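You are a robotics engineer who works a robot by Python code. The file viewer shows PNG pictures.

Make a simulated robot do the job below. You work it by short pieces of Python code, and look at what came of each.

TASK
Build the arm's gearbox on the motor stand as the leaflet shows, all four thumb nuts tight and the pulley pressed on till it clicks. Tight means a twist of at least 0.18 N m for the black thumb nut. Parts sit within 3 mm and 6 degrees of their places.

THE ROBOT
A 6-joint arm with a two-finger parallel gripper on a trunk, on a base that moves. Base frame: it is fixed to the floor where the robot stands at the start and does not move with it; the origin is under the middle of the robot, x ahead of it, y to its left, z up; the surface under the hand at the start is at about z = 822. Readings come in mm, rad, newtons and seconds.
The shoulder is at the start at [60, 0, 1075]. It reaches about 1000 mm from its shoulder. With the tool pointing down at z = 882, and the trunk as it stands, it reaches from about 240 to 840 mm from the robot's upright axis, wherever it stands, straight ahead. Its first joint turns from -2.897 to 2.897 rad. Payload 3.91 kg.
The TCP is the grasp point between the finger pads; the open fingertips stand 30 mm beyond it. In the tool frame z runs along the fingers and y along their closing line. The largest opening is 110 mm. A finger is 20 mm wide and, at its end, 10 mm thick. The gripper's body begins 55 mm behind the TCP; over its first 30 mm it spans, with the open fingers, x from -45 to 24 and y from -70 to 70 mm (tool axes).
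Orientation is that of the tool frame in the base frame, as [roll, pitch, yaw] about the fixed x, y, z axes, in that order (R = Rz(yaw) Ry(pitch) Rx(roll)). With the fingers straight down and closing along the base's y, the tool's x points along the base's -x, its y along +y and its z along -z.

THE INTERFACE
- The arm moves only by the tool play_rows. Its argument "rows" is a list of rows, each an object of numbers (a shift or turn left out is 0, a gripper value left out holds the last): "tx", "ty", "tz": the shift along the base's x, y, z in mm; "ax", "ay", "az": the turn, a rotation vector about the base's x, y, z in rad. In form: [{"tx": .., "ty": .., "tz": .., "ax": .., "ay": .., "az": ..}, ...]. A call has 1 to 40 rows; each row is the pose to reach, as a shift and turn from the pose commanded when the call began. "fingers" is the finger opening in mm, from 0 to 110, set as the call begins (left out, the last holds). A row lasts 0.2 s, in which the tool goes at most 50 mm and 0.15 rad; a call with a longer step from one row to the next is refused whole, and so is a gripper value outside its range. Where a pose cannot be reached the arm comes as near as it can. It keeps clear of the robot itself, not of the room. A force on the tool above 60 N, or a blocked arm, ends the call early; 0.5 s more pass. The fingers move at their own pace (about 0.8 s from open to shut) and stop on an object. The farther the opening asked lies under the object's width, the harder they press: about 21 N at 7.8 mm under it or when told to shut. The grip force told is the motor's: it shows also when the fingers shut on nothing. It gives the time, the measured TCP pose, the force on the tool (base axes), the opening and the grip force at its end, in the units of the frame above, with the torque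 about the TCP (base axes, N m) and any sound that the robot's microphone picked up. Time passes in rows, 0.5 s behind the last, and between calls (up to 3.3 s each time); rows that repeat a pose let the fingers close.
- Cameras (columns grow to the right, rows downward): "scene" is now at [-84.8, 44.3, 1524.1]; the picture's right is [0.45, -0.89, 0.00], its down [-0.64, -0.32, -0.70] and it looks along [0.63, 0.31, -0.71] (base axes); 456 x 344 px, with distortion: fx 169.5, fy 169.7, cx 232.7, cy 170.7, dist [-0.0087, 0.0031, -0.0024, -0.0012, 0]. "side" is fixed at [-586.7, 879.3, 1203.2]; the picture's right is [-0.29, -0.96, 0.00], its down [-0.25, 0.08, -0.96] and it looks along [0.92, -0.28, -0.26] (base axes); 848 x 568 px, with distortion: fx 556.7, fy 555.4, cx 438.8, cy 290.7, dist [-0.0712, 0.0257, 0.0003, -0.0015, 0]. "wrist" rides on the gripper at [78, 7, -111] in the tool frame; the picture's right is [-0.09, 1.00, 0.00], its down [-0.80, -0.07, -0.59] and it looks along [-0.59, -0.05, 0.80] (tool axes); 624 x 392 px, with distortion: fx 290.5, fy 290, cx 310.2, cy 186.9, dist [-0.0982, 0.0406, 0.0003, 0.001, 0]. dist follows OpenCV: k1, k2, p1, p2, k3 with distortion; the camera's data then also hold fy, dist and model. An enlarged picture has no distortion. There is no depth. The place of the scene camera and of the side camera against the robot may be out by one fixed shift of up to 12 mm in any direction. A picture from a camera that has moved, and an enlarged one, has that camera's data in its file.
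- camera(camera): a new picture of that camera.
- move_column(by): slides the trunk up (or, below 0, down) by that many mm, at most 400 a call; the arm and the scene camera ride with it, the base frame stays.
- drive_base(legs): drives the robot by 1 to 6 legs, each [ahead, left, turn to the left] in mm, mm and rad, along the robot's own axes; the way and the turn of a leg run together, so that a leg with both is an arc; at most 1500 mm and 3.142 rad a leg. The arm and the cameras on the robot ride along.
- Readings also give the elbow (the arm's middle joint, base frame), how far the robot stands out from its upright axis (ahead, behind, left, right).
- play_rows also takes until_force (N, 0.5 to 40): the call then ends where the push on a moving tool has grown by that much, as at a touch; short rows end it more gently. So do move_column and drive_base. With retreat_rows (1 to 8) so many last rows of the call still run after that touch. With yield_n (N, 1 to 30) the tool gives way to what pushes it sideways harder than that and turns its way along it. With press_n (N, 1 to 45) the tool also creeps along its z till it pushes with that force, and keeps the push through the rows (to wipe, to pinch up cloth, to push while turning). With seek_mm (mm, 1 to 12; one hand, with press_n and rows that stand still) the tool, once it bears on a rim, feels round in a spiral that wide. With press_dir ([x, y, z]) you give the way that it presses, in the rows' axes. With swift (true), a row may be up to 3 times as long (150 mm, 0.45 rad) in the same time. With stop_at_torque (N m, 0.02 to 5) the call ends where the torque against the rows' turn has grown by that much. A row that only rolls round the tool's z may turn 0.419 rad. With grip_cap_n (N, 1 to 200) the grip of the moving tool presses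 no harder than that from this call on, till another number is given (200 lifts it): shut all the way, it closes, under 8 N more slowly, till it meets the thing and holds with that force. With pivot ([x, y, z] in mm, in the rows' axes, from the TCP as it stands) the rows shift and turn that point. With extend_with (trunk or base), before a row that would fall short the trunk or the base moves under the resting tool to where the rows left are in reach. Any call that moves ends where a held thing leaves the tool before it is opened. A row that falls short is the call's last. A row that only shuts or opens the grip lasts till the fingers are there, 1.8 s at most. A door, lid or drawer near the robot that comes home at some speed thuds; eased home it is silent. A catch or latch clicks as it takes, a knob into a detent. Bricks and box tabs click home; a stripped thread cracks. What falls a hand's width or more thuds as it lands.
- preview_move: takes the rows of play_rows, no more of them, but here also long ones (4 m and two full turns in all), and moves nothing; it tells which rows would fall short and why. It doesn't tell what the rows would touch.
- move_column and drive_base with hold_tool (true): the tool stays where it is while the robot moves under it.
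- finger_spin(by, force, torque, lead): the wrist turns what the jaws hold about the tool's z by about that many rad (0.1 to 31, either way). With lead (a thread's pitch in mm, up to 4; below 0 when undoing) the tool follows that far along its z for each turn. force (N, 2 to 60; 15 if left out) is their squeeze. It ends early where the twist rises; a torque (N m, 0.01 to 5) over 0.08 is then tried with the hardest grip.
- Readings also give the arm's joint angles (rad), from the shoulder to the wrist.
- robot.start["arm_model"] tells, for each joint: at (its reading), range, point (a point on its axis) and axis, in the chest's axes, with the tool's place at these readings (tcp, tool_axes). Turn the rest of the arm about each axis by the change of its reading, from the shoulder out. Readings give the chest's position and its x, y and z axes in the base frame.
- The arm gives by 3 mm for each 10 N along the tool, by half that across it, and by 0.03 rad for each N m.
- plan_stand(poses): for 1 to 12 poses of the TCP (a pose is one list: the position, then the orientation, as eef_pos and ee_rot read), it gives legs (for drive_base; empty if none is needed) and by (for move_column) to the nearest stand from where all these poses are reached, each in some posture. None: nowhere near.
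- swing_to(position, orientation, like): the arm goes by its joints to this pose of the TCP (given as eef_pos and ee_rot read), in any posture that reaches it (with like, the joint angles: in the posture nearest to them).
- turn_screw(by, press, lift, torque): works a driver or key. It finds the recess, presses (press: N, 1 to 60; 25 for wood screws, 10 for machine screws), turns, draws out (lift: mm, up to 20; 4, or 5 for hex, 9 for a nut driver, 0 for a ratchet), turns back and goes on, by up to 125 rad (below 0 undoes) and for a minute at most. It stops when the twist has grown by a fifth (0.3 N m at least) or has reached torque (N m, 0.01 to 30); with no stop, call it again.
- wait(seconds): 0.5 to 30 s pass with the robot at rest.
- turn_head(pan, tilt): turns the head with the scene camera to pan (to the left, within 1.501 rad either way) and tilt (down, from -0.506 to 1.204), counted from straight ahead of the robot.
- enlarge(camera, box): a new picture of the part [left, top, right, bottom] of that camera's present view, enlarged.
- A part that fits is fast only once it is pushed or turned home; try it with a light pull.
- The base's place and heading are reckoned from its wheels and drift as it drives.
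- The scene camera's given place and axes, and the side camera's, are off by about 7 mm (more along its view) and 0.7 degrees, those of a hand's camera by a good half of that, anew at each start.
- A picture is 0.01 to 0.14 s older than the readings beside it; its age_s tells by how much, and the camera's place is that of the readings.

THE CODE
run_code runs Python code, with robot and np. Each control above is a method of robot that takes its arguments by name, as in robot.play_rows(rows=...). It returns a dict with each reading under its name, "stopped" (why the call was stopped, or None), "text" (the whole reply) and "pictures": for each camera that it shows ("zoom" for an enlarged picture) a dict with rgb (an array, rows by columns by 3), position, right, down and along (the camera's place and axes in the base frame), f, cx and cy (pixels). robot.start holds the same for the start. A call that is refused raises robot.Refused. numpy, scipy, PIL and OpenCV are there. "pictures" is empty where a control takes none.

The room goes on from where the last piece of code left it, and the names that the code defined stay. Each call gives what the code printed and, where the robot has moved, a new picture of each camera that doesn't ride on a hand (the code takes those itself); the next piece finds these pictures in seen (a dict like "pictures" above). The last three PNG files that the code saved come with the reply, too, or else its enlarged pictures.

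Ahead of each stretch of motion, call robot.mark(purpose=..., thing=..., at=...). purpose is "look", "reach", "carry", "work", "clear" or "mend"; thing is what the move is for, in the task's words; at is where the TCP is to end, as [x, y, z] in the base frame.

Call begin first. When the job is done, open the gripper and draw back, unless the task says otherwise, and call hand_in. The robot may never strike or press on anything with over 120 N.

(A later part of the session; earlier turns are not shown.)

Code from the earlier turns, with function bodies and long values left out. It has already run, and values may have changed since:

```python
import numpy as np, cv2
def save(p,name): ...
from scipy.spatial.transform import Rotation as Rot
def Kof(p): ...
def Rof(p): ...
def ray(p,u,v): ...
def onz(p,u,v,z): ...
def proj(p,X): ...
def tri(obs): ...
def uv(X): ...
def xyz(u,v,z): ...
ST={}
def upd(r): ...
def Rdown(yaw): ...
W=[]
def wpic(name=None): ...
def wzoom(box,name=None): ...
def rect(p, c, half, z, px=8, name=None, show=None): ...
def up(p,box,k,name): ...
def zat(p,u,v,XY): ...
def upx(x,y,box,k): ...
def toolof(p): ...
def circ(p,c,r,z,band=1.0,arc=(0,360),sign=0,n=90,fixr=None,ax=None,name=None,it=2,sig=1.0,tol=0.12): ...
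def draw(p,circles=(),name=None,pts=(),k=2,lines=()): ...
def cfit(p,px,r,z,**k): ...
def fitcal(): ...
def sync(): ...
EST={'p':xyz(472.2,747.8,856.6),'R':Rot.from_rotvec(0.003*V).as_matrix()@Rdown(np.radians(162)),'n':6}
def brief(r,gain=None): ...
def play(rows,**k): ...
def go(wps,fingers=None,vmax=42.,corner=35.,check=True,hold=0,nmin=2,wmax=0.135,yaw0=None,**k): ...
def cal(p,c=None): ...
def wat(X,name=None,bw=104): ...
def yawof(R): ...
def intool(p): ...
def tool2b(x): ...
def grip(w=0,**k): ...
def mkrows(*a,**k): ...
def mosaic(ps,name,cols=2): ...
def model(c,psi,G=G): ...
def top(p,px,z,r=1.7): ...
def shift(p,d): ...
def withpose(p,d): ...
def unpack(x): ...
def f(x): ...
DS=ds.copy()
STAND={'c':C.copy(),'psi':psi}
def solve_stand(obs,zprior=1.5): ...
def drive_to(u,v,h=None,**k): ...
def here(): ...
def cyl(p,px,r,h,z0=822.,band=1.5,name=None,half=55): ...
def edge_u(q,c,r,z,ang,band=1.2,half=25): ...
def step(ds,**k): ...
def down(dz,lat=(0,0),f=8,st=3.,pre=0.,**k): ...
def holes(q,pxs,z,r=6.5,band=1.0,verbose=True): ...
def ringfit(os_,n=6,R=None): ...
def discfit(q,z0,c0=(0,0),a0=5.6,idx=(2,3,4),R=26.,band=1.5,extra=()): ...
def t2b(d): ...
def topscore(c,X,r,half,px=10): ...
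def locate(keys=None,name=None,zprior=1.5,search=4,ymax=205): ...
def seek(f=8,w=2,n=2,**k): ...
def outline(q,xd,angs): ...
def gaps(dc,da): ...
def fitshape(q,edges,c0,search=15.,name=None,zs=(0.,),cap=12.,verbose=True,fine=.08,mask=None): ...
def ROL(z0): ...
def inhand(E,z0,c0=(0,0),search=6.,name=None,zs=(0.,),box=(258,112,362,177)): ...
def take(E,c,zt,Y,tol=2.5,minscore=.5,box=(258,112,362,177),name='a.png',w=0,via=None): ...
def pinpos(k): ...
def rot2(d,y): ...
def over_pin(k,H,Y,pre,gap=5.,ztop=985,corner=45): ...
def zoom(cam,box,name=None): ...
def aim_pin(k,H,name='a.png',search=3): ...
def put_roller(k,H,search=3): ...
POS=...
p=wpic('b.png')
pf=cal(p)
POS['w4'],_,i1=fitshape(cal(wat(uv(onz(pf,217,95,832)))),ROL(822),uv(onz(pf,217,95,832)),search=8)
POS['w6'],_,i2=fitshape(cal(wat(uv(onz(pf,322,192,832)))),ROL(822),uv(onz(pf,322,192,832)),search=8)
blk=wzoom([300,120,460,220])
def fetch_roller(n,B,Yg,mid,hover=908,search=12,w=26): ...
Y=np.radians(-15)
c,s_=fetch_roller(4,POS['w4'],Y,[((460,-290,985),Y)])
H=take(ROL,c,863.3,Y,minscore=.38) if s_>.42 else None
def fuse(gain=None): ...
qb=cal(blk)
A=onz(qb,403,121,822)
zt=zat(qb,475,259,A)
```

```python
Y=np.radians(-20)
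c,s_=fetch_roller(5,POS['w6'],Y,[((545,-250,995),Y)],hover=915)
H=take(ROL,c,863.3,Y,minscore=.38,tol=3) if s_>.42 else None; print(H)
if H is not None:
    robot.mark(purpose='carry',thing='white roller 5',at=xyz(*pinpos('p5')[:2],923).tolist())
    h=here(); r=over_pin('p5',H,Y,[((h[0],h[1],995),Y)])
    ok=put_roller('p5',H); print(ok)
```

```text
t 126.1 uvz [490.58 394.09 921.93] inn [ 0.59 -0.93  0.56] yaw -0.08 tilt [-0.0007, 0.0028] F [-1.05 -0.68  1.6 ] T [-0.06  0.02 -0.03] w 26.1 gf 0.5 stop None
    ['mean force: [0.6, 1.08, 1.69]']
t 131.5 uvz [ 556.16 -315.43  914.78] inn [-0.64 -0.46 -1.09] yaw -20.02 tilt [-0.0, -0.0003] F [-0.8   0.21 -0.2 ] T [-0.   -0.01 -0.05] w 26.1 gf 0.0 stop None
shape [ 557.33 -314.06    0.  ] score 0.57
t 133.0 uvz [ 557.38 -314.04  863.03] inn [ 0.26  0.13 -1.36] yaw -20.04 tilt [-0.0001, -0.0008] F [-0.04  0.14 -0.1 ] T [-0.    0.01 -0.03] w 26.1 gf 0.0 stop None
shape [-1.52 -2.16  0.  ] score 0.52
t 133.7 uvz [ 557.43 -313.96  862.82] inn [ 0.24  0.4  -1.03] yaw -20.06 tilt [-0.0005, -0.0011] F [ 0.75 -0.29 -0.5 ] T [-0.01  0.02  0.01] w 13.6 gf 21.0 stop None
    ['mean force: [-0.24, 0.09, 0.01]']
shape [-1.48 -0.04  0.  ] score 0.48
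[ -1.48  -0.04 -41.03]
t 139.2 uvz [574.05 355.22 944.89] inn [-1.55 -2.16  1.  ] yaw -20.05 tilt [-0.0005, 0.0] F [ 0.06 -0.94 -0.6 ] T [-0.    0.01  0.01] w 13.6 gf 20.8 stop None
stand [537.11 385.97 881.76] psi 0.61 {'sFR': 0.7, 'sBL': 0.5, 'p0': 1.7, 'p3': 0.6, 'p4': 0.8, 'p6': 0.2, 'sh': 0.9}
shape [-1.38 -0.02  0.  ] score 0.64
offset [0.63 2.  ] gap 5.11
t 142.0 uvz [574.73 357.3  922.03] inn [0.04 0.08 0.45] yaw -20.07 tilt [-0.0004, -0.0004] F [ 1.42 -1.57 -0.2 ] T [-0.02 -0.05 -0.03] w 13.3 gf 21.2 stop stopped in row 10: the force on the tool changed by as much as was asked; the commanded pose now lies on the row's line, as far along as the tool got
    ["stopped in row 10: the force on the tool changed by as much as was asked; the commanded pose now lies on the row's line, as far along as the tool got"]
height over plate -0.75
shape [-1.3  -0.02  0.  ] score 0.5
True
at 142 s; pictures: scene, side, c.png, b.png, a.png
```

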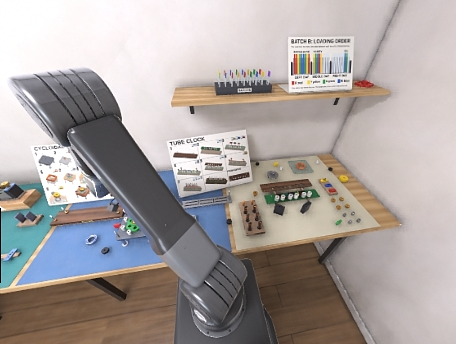

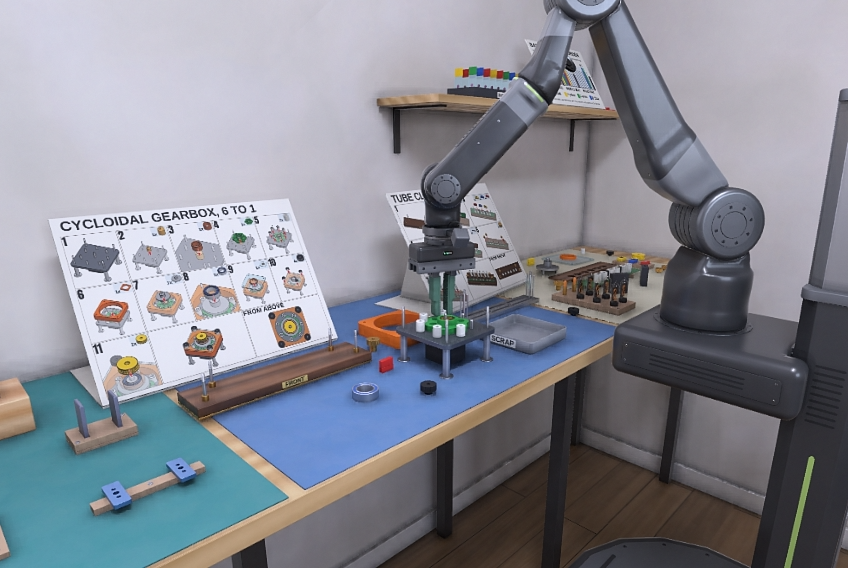

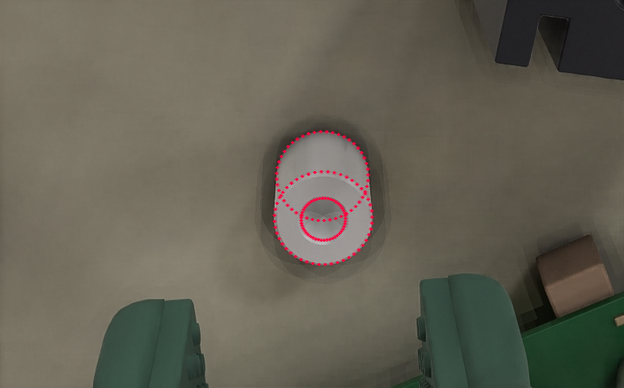

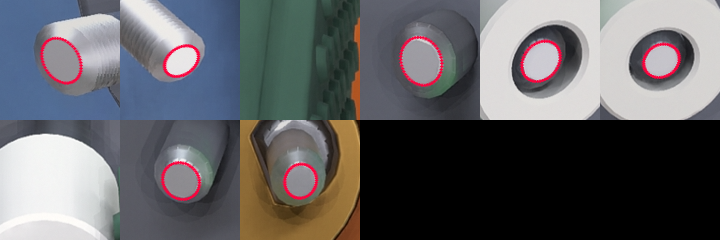

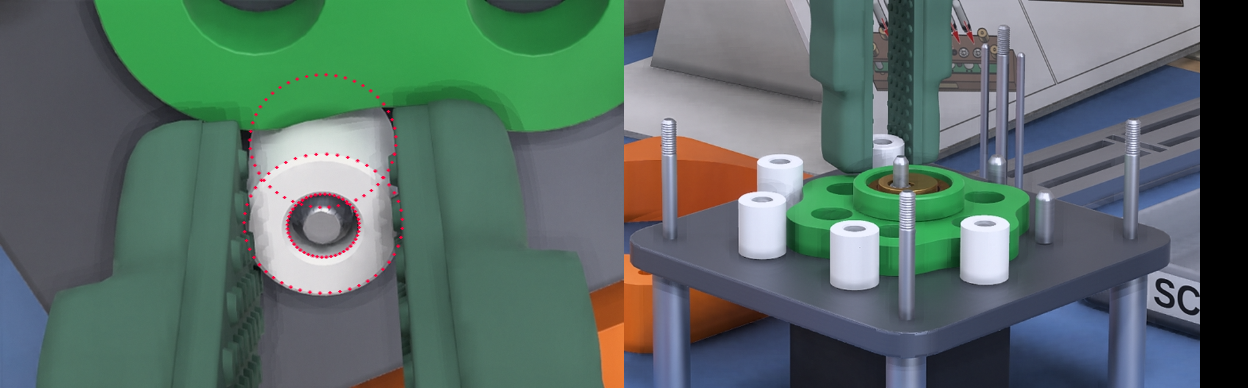

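```python
robot.mark(purpose='clear',thing='white roller 5',at=xyz(*here()[:2],1000).tolist())
grip(26); h=here(); go([((h[0],h[1],1000),yawof(ST['R']))])
robot.mark(purpose='reach',thing='white roller 6',at=xyz(851,-385,863).tolist())
r=drive_to(163,-290)
zc=zoom('scene',[185,145,335,240],'a.png'); p=wpic('b.png')
```

```text
t 142.8 uvz [574.03 358.01 922.74] inn [-1.39  1.43  1.43] yaw -20.1 tilt [-0.0003, -0.0014] F [-0.09  1.3   1.1 ] T [ 0.01 -0.   -0.02] w 26.0 gf 0.1 stop None
    ['mean force: [1.39, -0.37, -0.16]']
t 144.1 uvz [574.2  357.18 999.61] inn [ 0.49 -2.49 -1.16] yaw -20.14 tilt [0.0001, -0.0006] F [-0.55 -0.38  0.3 ] T [0.03 0.01 0.  ] w 26.0 gf 0.1 stop None
t 146.4 uvz [583.02   5.78 998.92] inn [-0.06  0.64 -1.38] yaw -20.07 tilt [0.0001, -0.0011] F [-0.2   0.68  0.8 ] T [ 0.    0.01 -0.01] w 26.0 gf 0.1 stop None
base uv [ 165.18 -291.75    0.  ] 0.014
at 146 s; pictures: scene, side, a.png, b.png
```

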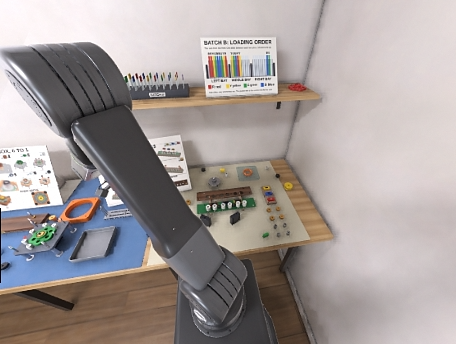

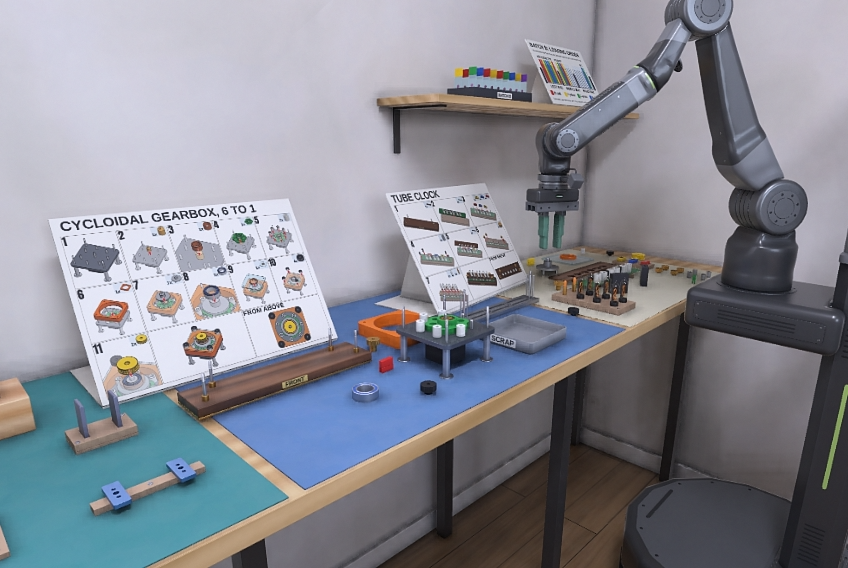

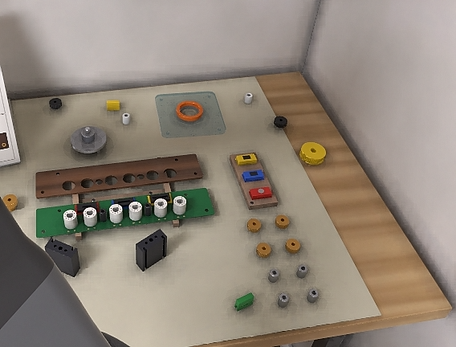

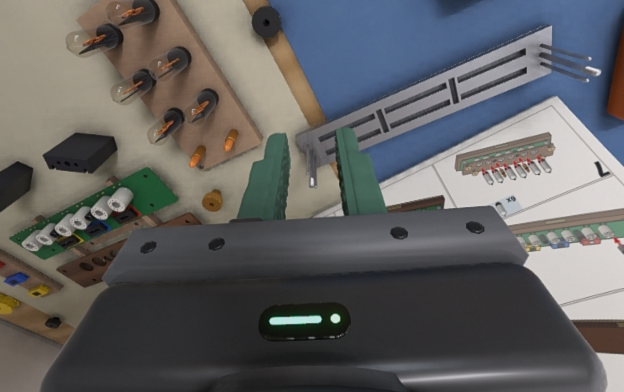

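```python
P2={n:uv(onz(zc,*px,z)) for n,px,z in [('w7',(126,115),840),('w5',(248,95),840),('nut4',(55,101),836),('nut3',(280,120),836),('carrier',(88,137),845),('cover',(189,109),836),('pulley',(313,150),838),('leaflet',(20,163),822),('clip',(113,102),842)]}
print(P2)
pf=cal(p); POS['nut2']=uv(onz(pf,265,22,836)); print(POS['nut2']); pn2=wat(POS['nut2'],'a.png')
B=P2['w7'][:2]+[0,-10]; Y=np.radians(-20)
r=go([((640,-330,990),Y),((*B,915),Y)],corner=90)
p=wpic('b.png'); c,s_,_=fitshape(cal(wat((*B,832),bw=130)),ROL(822),B,search=20,name='c.png')
```

```text
{'w7': array([ 848.86, -371.47,  840.  ]), 'w5': array([ 876.7 , -631.56,  840.  ]), 'nut4': array([ 915.76, -230.37,  836.  ]), 'nut3': array([ 797.66, -674.66,  836.  ]), 'carrier': array([ 791.38, -292.83,  845.  ]), 'cover': array([ 854.2 , -501.32,  836.  ]), 'pulley': array([ 708.07, -707.44,  838.  ]), 'leaflet': array([ 763.  , -163.47,  822.  ]), 'clip': array([ 889.65, -349.09,  842.  ])}
[520.61  -9.91 836.  ]
t 150.6 uvz [ 848.49 -381.46  915.3 ] inn [-1.1   0.03  0.9 ] yaw -20.06 tilt [-0.0004, 0.0] F [ 1.05 -0.8   0.  ] T [ 0.01 -0.    0.02] w 26.0 gf 0.2 stop None
shape [ 854.38 -390.59    0.  ] score 0.62
at 151 s; pictures: scene, side, a.png, b.png, c.png
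```

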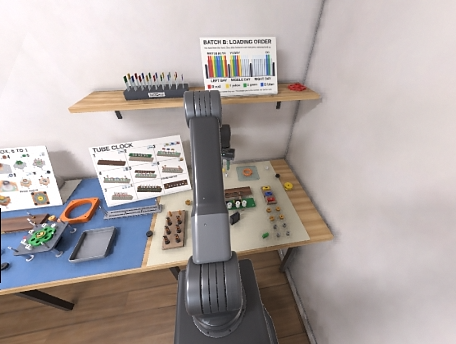

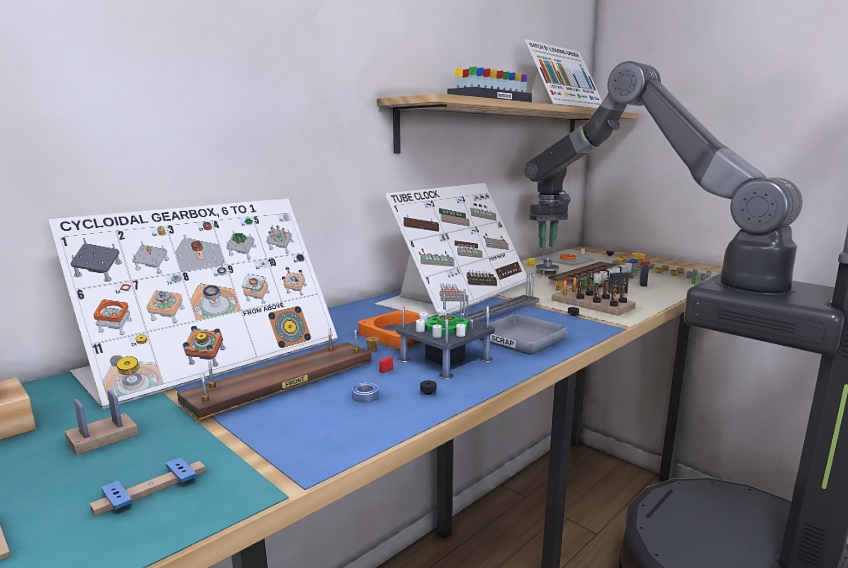

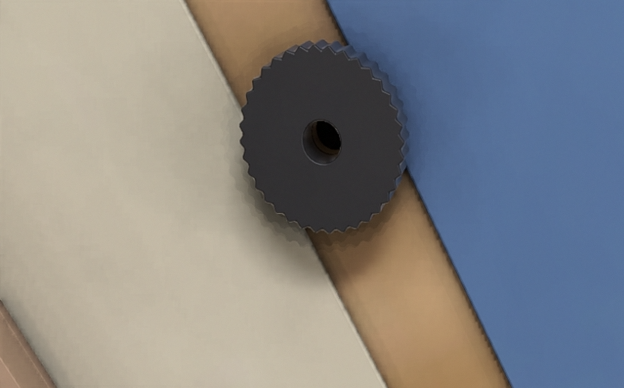

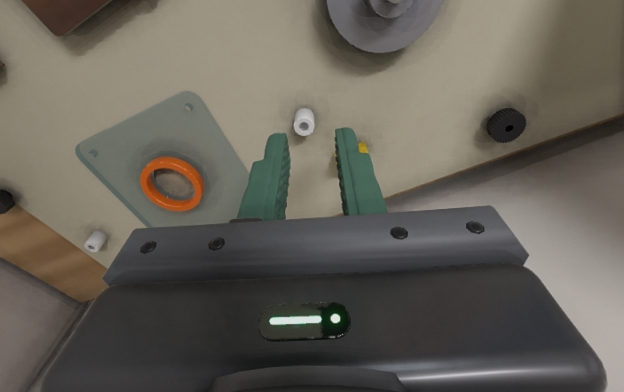

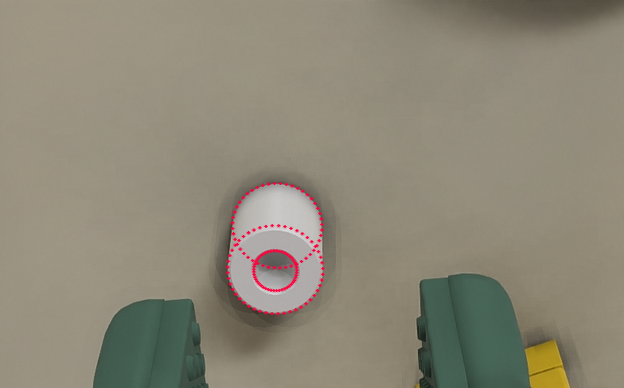

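```python
pf=cal(p); q=cal(W[-1])
print('clip',uv(onz(q,555,340,822)),uv(onz(q,524,348,822)),uv(onz(q,418,385,822)),uv(onz(q,570,386,842)))
print('wall',[uv(onz(pf,*t,822)) for t in [(390,203),(500,163),(620,125),(95,300)]])
POS['w5'],_,i1=fitshape(cal(wat(uv(onz(pf,96,240,832)))),ROL(822),uv(onz(pf,96,240,832)),search=8)
pn4=wzoom([455,92,559,157]); pcv=wzoom([60,85,280,240]); pca=wzoom([320,0,450,80]); mosaic([i1,pn4,pcv,pca],'a.png')
print('nut4',uv(onz(pf,509,127,836)))
```

```text
clip [ 894.85 -355.35  822.  ] [ 894.01 -360.87  822.  ] [ 892.96 -380.84  822.  ] [ 892.58 -355.1   842.  ]
wall [array([ 967.92, -354.6 ,  822.  ]), array([ 965.46, -251.84,  822.  ]), array([ 968.53, -157.32,  822.  ]), array([ 968.84, -773.04,  822.  ])]
shape [ 879.68 -653.57    0.  ] score 0.59
nut4 [ 921.09 -249.32  836.  ]
at 151 s; pictures: a.png
```

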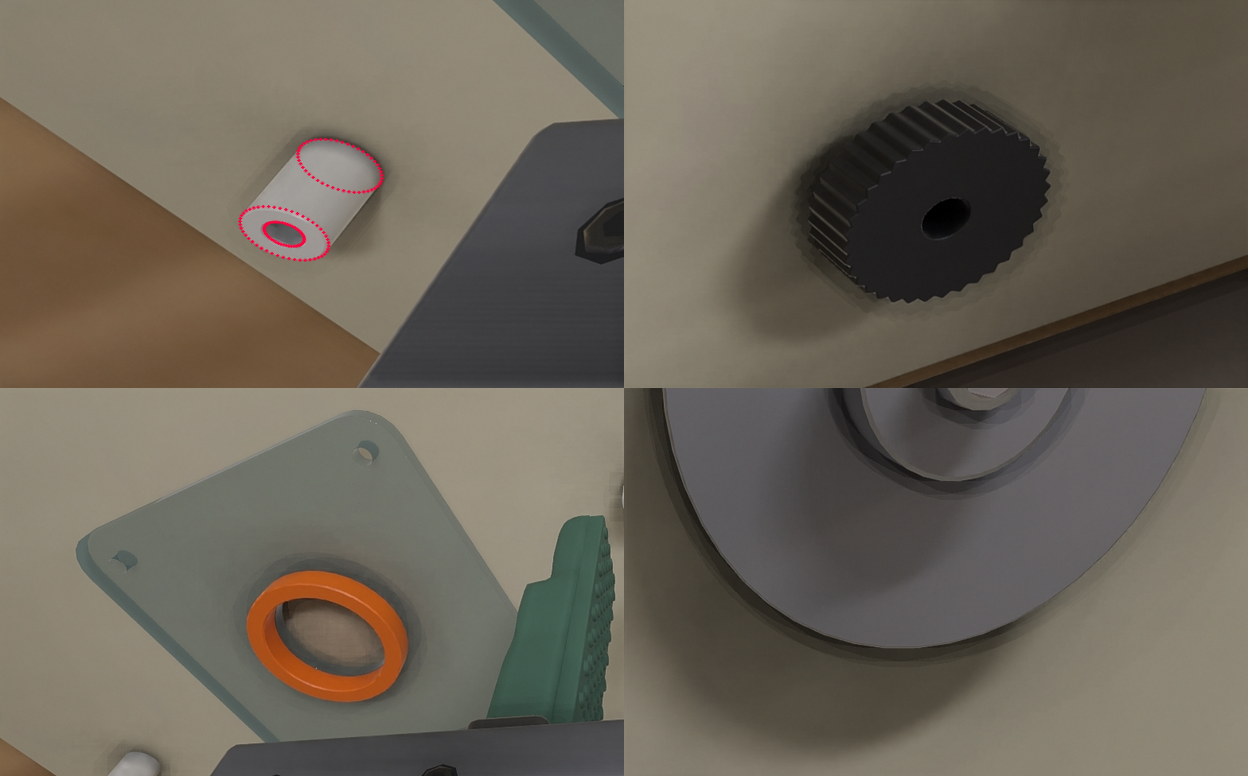

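```python
H=take(ROL,c,863.3,Y,minscore=.38,tol=3); print(H)
if H is not None:
    robot.mark(purpose='carry',thing='white roller 6',at=xyz(*pinpos('p6')[:2],923).tolist())
    h=here(); r=over_pin('p6',H,np.radians(60),[((h[0]-5,h[1],945),Y),((640,-320,1000),np.radians(-8)),((560,150,1000),np.radians(45))],corner=70)
    ok=put_roller('p6',H,search=8); print(ok)
```

```text
t 152.0 uvz [ 854.25 -390.31  863.  ] inn [-0.5   1.12 -1.2 ] yaw -20.06 tilt [-0.0001, -0.0004] F [-0.02  0.81  0.3 ] T [-0.01 -0.02  0.03] w 26.0 gf 0.1 stop None
shape [ 0.32 -1.84  0.  ] score 0.59
t 152.8 uvz [ 854.15 -390.15  862.85] inn [-0.52  0.79 -0.74] yaw -20.1 tilt [-0.0003, -0.0006] F [ 0.27 -1.17  0.4 ] T [-0.03  0.04 -0.02] w 14.1 gf 20.6 stop None
    ['mean force: [0.27, 0.16, -0.23]']
shape [ 0.76 -0.04  0.  ] score 0.55
[  0.76  -0.04 -41.  ]
t 159.2 uvz [537.62 339.48 944.69] inn [ 2.15  0.76 -0.31] yaw 60.0 tilt [-0.0003, 0.0008] F [-0.12  0.41  0.4 ] T [-0.    0.01  0.06] w 14.1 gf 21.1 stop None
stand [538.09 387.86 882.62] psi 0.48 {'sFR': 0.9, 'sBR': 0.4, 'p0': 0.5, 'p1': 1.1}
shape [ 0.78 -0.02  0.  ] score 0.57
offset [0.46 1.71] gap 4.08
t 161.7 uvz [538.95 341.82 926.72] inn [0.87 0.63 4.31] yaw 59.99 tilt [-0.0003, 0.0013] F [ 1.97  4.05 -0.2 ] T [ 0.07 -0.   -0.03] w 14.1 gf 21.1 stop stopped in row 10: the force on the tool changed by as much as was asked; the commanded pose now lies on the row's line, as far along as the tool got
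    ["stopped in row 10: the force on the tool changed by as much as was asked; the commanded pose now lies on the row's line, as far along as the tool got"]
height over plate 3.11
shape [ 0.86 -0.02  0.  ] score 0.58
False
at 162 s; pictures: scene, side, b.png, a.png
```

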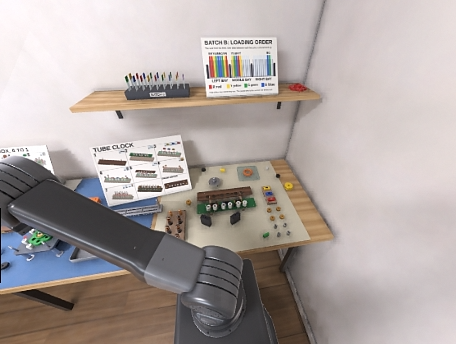

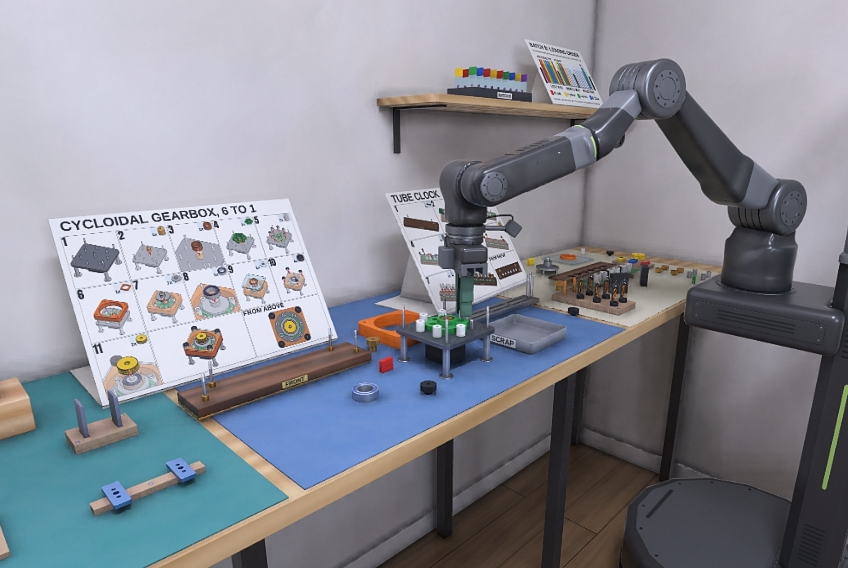

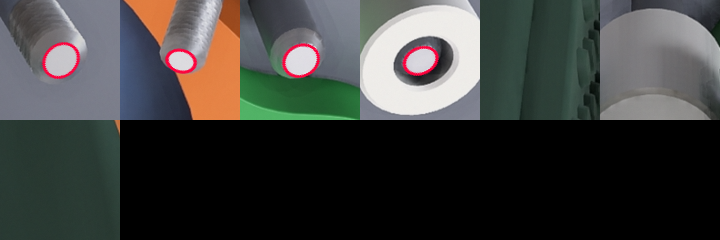

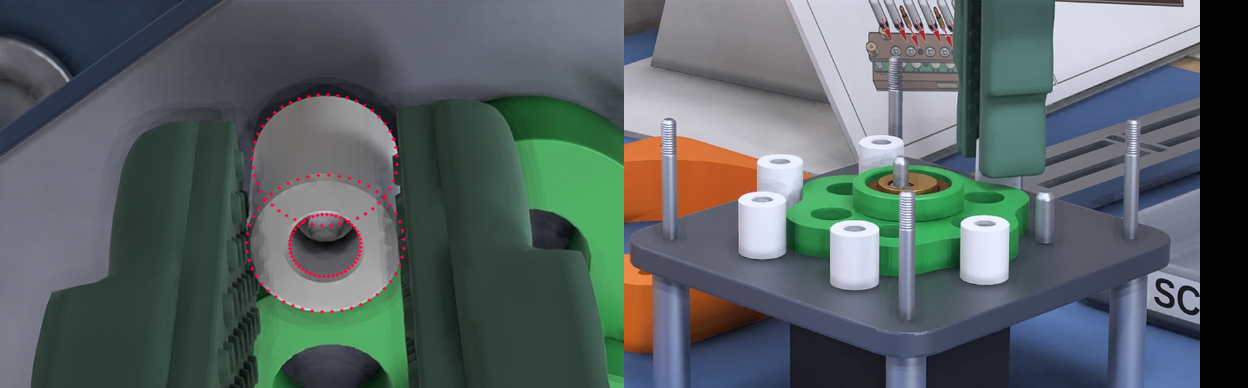

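```python
r=down(4.3,(0.25,0.5),f=7,st=2); print(here()[2]+H[2]-STAND['c'][2])
s2=zoom('side',[395,285,500,355]); ci,s_,im=inhand(ROL,H[2],H[:2],search=1.5); mosaic([im,cv2.resize(s2['rgb'],(576,388))],'a.png')
```

```text
t 163.2 uvz [539.12 342.08 923.1 ] inn [-0.15 -0.49  1.36] yaw 60.0 tilt [-0.0003, 0.0017] F [1.91 3.52 1.  ] T [ 0.09 -0.08  0.02] w 14.1 gf 20.3 stop None
-0.5166814283345502
shape [ 0.86 -0.02  0.  ] score 0.6
at 163 s; pictures: scene, side, a.png
```

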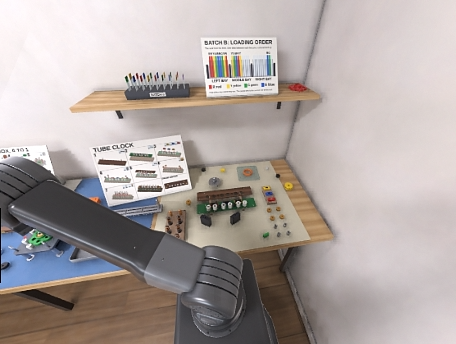

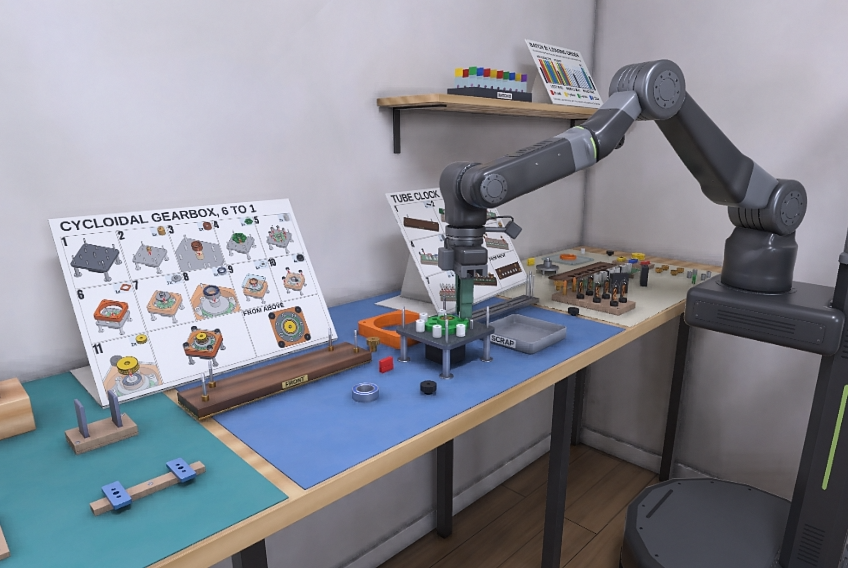

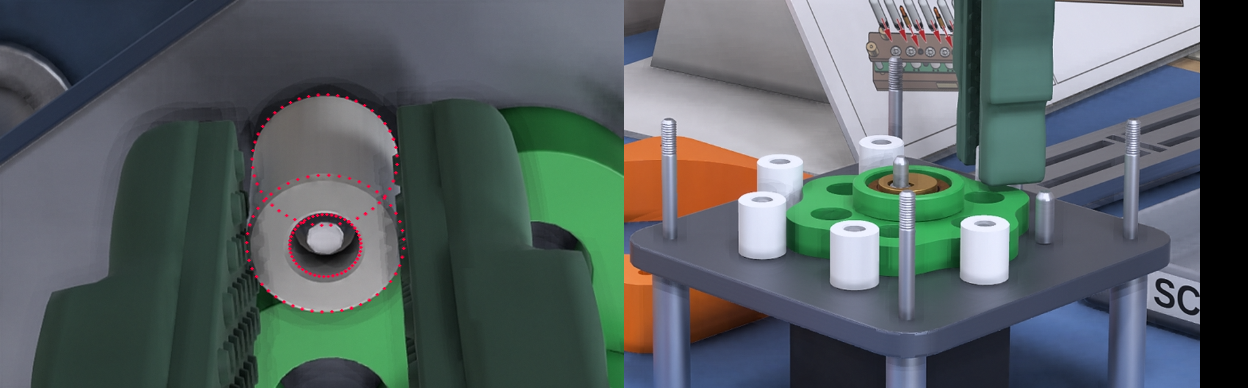

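```python
Y=np.radians(-25)
c,s_=fetch_roller(7,POS['w5'],Y,[((560,100,1000),np.radians(40)),((680,-450,985),np.radians(-15))],hover=910)
p=wpic('d.png'); pcv2=wzoom([380,20,600,200]); pn3=wzoom([150,0,300,95])
H=take(ROL,c,863.3,Y,minscore=.38,tol=3) if s_>.42 else None; print(H)
mosaic([p,pcv2,pn3],'d.png')
```

```text
t 164.0 uvz [538.65 341.93 923.12] inn [-1.42 -0.44  0.06] yaw 60.0 tilt [-0.0004, 0.0024] F [ 0.28  0.3  -0.1 ] T [-0.02 -0.02 -0.03] w 26.1 gf 0.2 stop None
    ['mean force: [0.1, 1.29, 0.67]']
t 171.2 uvz [ 879.9  -653.75  909.81] inn [ 0.88 -0.73 -0.78] yaw -24.97 tilt [-0.0006, 0.0001] F [-0.17  0.32 -0.6 ] T [-0.    0.06 -0.01] w 26.1 gf 0.1 stop None
shape [ 879.2  -653.01    0.  ] score 0.57
t 172.7 uvz [ 879.2  -653.27  863.35] inn [-0.02 -1.28  0.25] yaw -24.97 tilt [-0.0005, -0.0] F [-0.31  0.06  0.4 ] T [ 0.    0.01 -0.01] w 26.1 gf 0.1 stop None
shape [ 0.16 -1.6   0.  ] score 0.51
t 173.2 uvz [ 879.23 -653.4   863.38] inn [ 0.13 -0.66  0.16] yaw -24.95 tilt [-0.0002, 0.0001] F [ 0.19  0.35 -0.9 ] T [ 0.    0.   -0.04] w 13.3 gf 21.0 stop None
    ['mean force: [0.02, 0.03, -0.08]']
shape [ 0.36 -0.12  0.  ] score 0.53
[  0.36  -0.12 -41.35]
at 173 s; pictures: scene, side, c.png, a.png, d.png
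```

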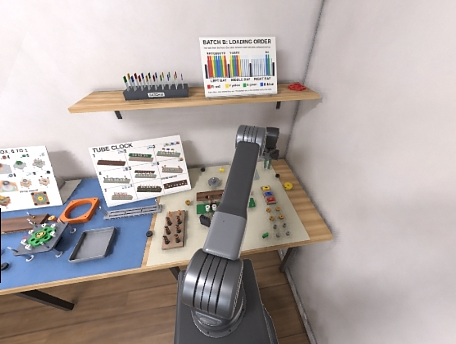

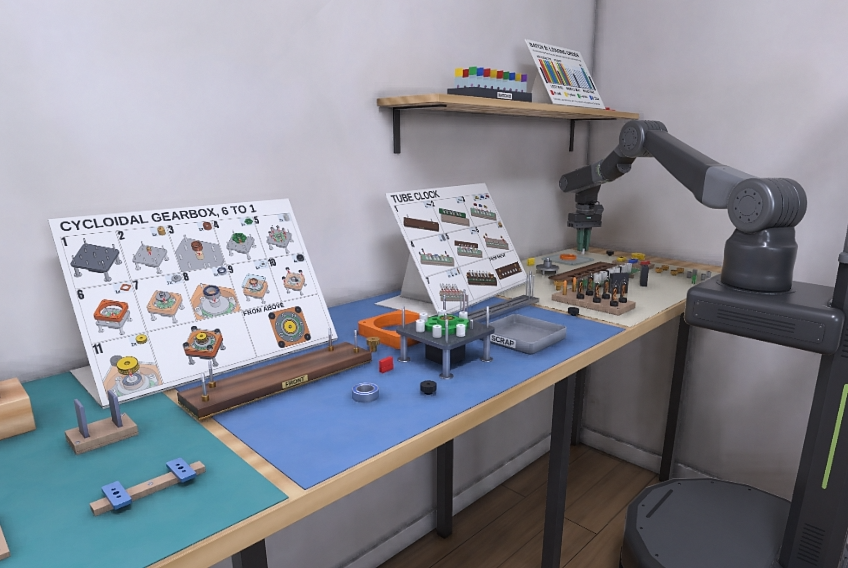

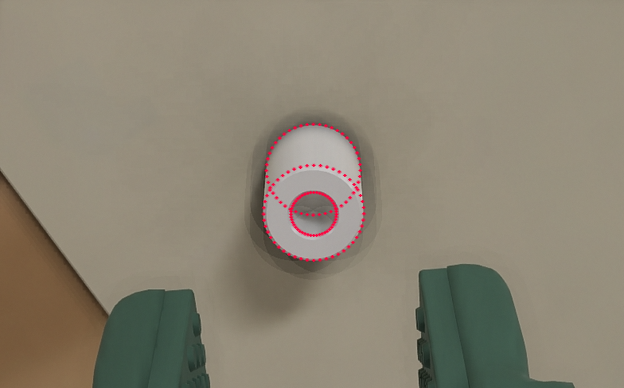

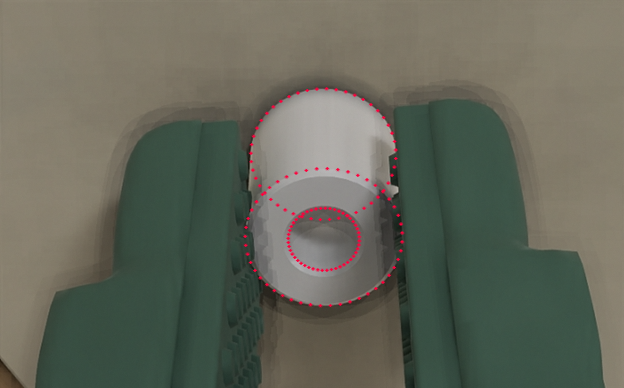

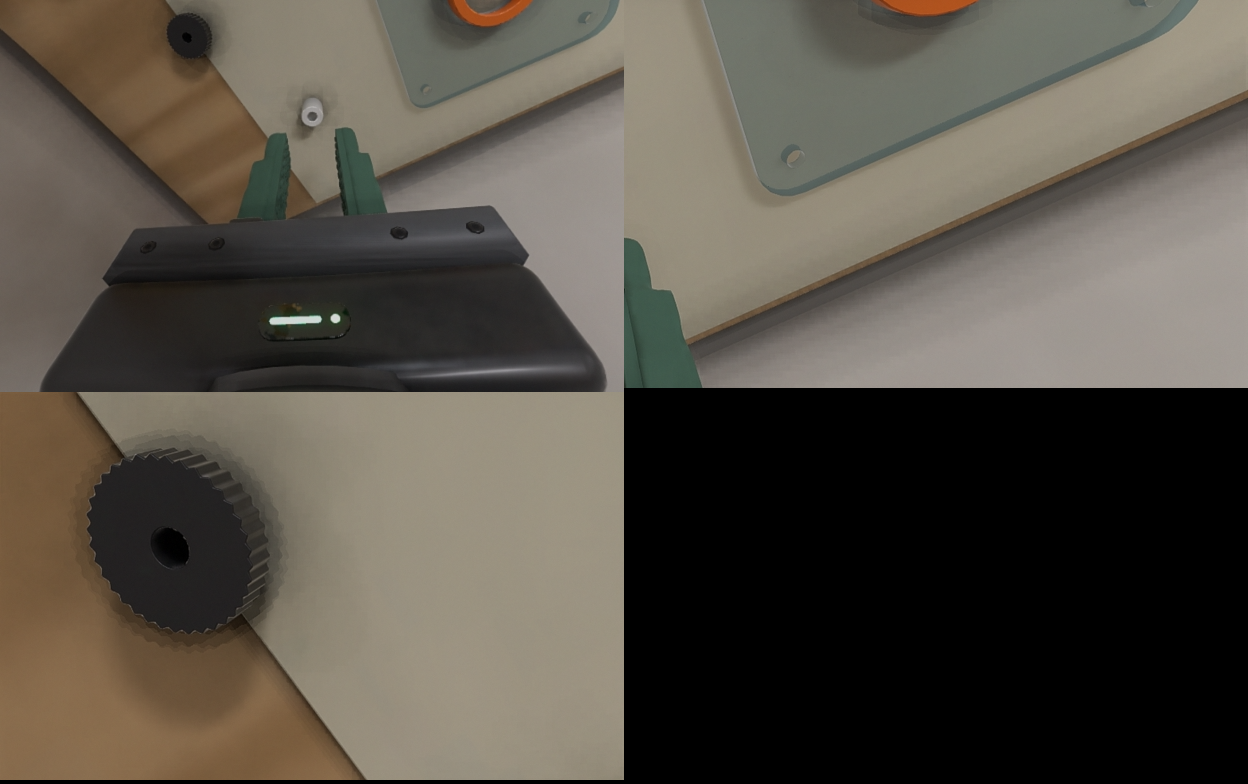

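```python
POS['nut3']=uv(onz(cal(p),187,37,837)); print(POS['nut3'])
def put_roller(k,H,search=3):
    d,gap,s_,n=aim_pin(k,H,search=search)
    if s_<.42 or n<3 or np.hypot(*d)>6 or gap<1.5: print('CHECK'); return False
    r=down(gap+17+1.4,d,f=9); hh=here()[2]+H[2]-STAND['c'][2]; print('height over plate',round(hh,2))
    s2=zoom('side',[395,285,500,355]); ci,s_,im=inhand(ROL,H[2],H[:2],search=1.5); mosaic([im,cv2.resize(s2['rgb'],(576,388))],'a.png')
    return hh<1.5
robot.mark(purpose='carry',thing='white roller 7',at=xyz(*pinpos('p0')[:2],923).tolist())
h=here(); r=over_pin('p0',H,np.radians(45),[((h[0]-10,h[1]+5,950),Y),((660,-420,1000),np.radians(-10)),((530,150,1000),np.radians(38))],corner=70)
ok=put_roller('p0',H,search=4); print(ok)
```

```text
[ 795.71 -693.39  837.  ]
t 180.5 uvz [502.02 358.6  946.09] inn [-0.06 -0.53  0.6 ] yaw 44.98 tilt [-0.0002, -0.0005] F [-0.27 -0.08  0.5 ] T [-0.    0.01 -0.01] w 13.3 gf 20.9 stop None
stand [538.31 388.95 882.23] psi 0.56 {'sFR': 1.6, 'sFL': 0.5, 'p1': 0.2, 'p2': 0.3, 'p5': 1.2, 'p6': 0.5, 'sh': 1.0}
shape [ 0.38 -0.02  0.  ] score 0.62
offset [0.33 1.06] gap 5.51
t 182.8 uvz [502.46 359.73 922.39] inn [0.54 0.3  1.1 ] yaw 44.96 tilt [0.0, -0.001] F [ 1.89 -0.91  3.3 ] T [ 0.02 -0.07 -0.01] w 13.3 gf 21.3 stop None
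height over plate -1.18
shape [ 0.38 -0.1   0.  ] score 0.65
True
at 183 s; pictures: scene, side, b.png, a.png
```

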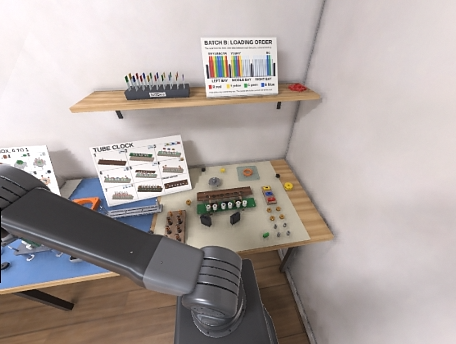

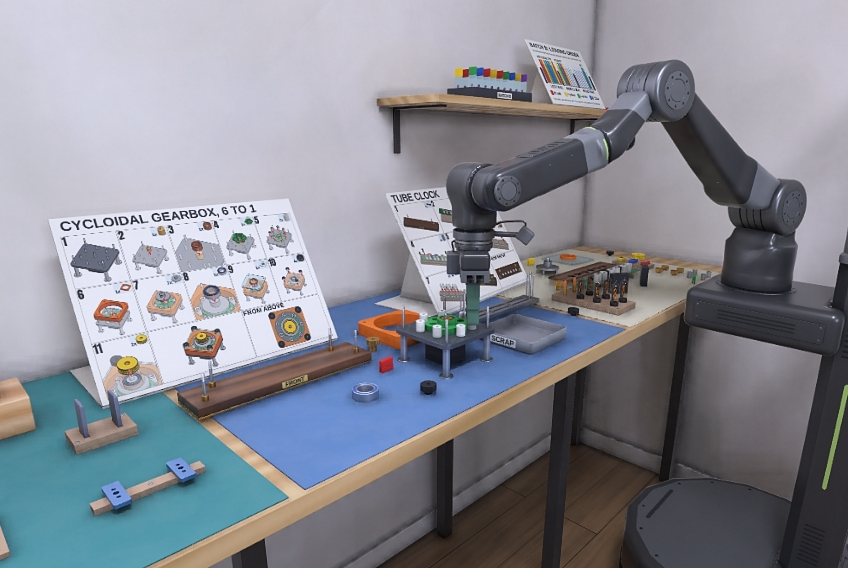

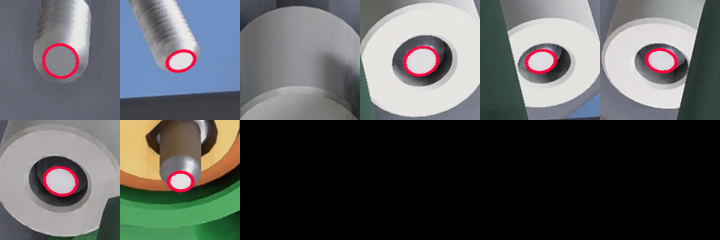

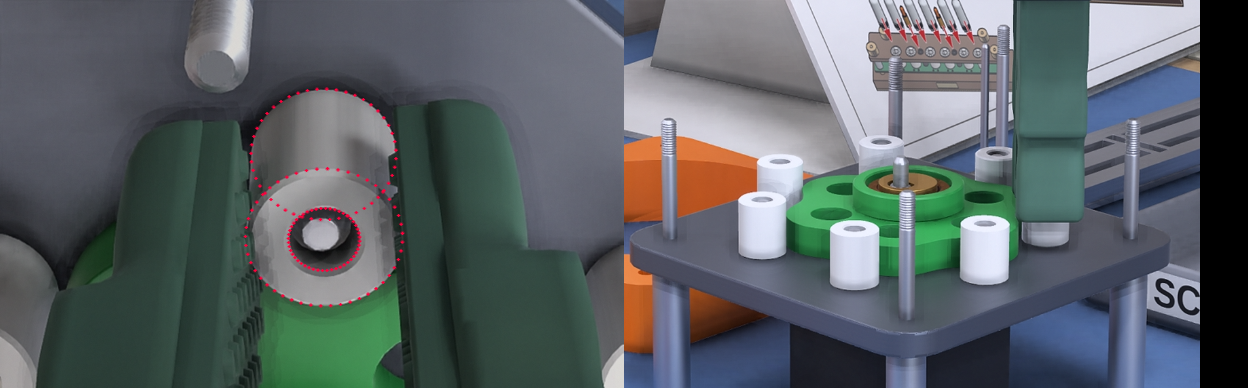

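```python
robot.mark(purpose='clear',thing='white roller 7',at=xyz(*here()[:2],1000).tolist())
grip(26); h=here(); go([((h[0],h[1],1000),np.radians(30))],)
pall=wat(STAND['c']+[0,0,15],'a.png',bw=220)
robot.mark(purpose='reach',thing='orange ring housing',at=xyz(675,445,858).tolist())
r=drive_to(165,-115)
p=wpic('b.png'); zc=zoom('scene',[60,160,180,260],'c.png')
```

```text
t 183.7 uvz [502.16 359.68 922.31] inn [-1.51 -0.22 -0.4 ] yaw 44.94 tilt [0.0001, -0.0015] F [0.52 0.74 0.8 ] T [-0.01  0.    0.  ] w 26.1 gf 0.0 stop None
    ['mean force: [0.85, 0.48, 1.09]']
t 184.9 uvz [ 502.06  359.89 1000.35] inn [-0.48  1.04  1.73] yaw 30.03 tilt [0.0006, 0.0002] F [0.37 0.48 0.5 ] T [-0.    0.04  0.01] w 26.1 gf 0.2 stop None
t 186.8 uvz [ 502.15  534.14 1000.34] inn [ 0.88  1.91 -0.01] yaw 29.78 tilt [0.0006, 0.0001] F [0.31 1.2  0.2 ] T [-0.03  0.01  0.03] w 26.1 gf 0.1 stop None
base uv [ 161.62 -116.9     0.  ] 0.009
at 187 s; pictures: scene, side, a.png, b.png, c.png
```

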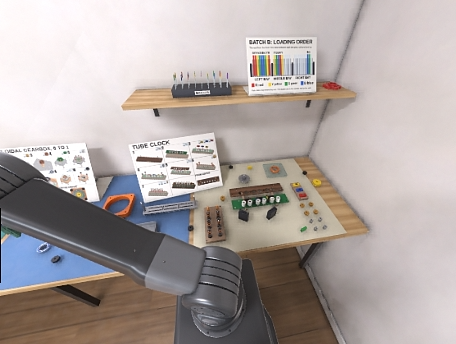

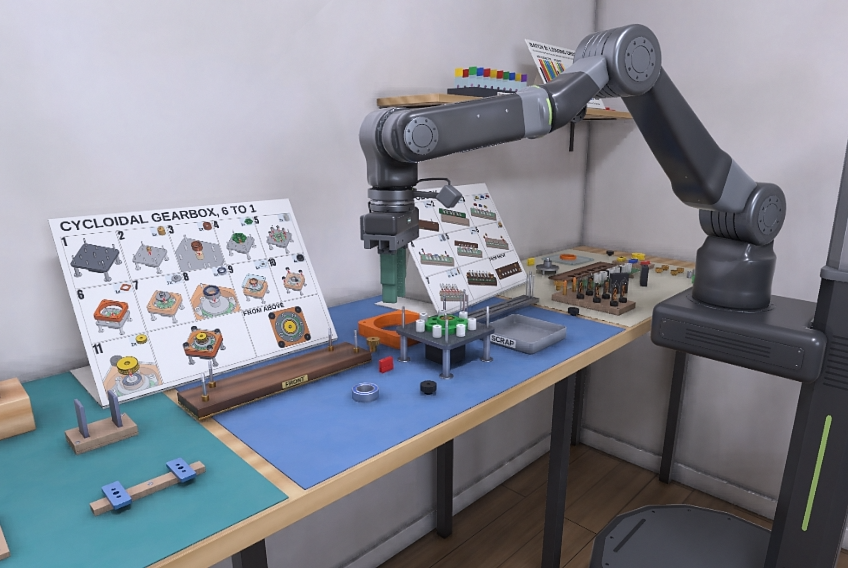

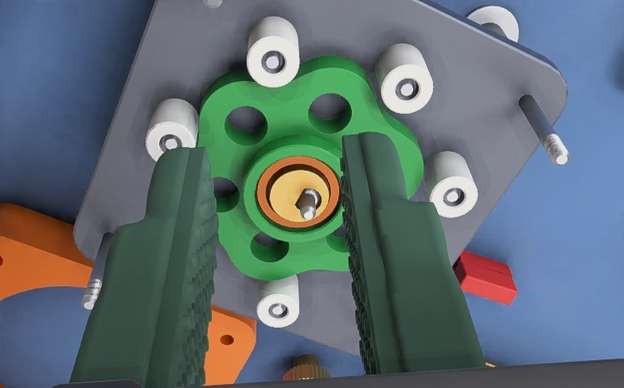

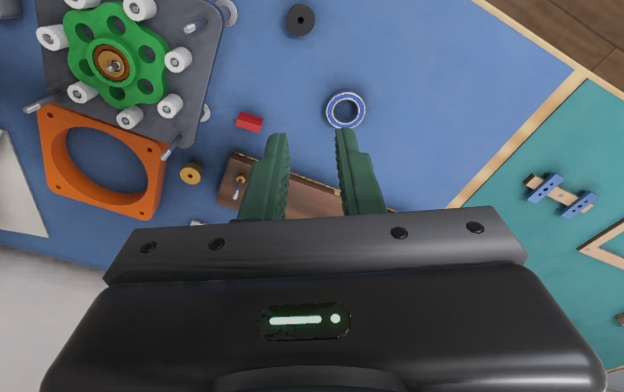

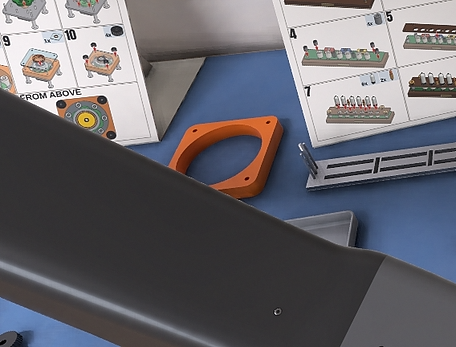

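```python
pf=cal(p); locate(search=6)
pr1=wzoom([25,90,215,225],'a.png'); q=cal(pr1)
hs=[]
for t in [(50,113),(158,156),(148,211),(57,186)]:
    X=uv(onz(pf,*t,846)); qq=cal(wat(X)); c,s_,im=fitshape(qq,[(3.2,846,'all')],X,search=6); hs.append(dict(c=c,im=im))
xr=ringfit(hs,n=4); mosaic([h['im'] for h in hs],'b.png')
print('brass nut',uv(onz(pf,190,175,845)),'nut1',uv(onz(pf,300,20,837)),'bearing',uv(onz(pf,346,111,834)))
POS['nut1']=uv(onz(pf,300,20,837)); POS['brg']=uv(onz(pf,346,111,834))
xd=discfit(cal(wat(STAND['c']+[0,0,10],bw=130)),STAND['c'][2]+10,STAND['c'][:2]+[0,-3],0.5,idx=(1,2,3,4)); print(xd[:3]-STAND['c'],np.degrees(xd[3]-STAND['psi']))
zs=shift(zoom('side',[350,300,430,355],'c.png'),DS)
```

```text
stand [536.34 387.07 880.87] psi 0.18 {'sFL': 1.0, 'sBL': 0.3, 'sBR': 0.6, 'p1': 0.3, 'p2': 0.7, 'p3': 0.7, 'p4': 0.5, 'p5': 0.8, 'p6': 0.1, 'sh': 1.8}
shape [642.8  297.55   0.  ] score 0.55
shape [646.71 417.22   0.  ] score 0.59
shape [745.6  401.92   0.  ] score 0.54
shape [746.47 297.88   0.  ] score 0.66
centre [695.4  353.64] R 75.42 angle 42.58 res 8.04
brass nut [658.26 449.93 845.  ] nut1 [460.04 503.6  837.  ] bearing [518.43 580.68 834.  ]
   1 [547.33 407.17 890.87] 6.6 1.0
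   2 [521.45 405.38 890.87] 6.62 1.0
   3 [510.13 382.06 890.87] 6.6 0.58
   4 [524.53 360.46 890.87] 6.58 0.9
disc [536.1  383.68 890.6 ] 3.91 0.52
[-0.25 -3.39  9.72] 3.7312411652452577
at 187 s; pictures: a.png, b.png, c.png
```

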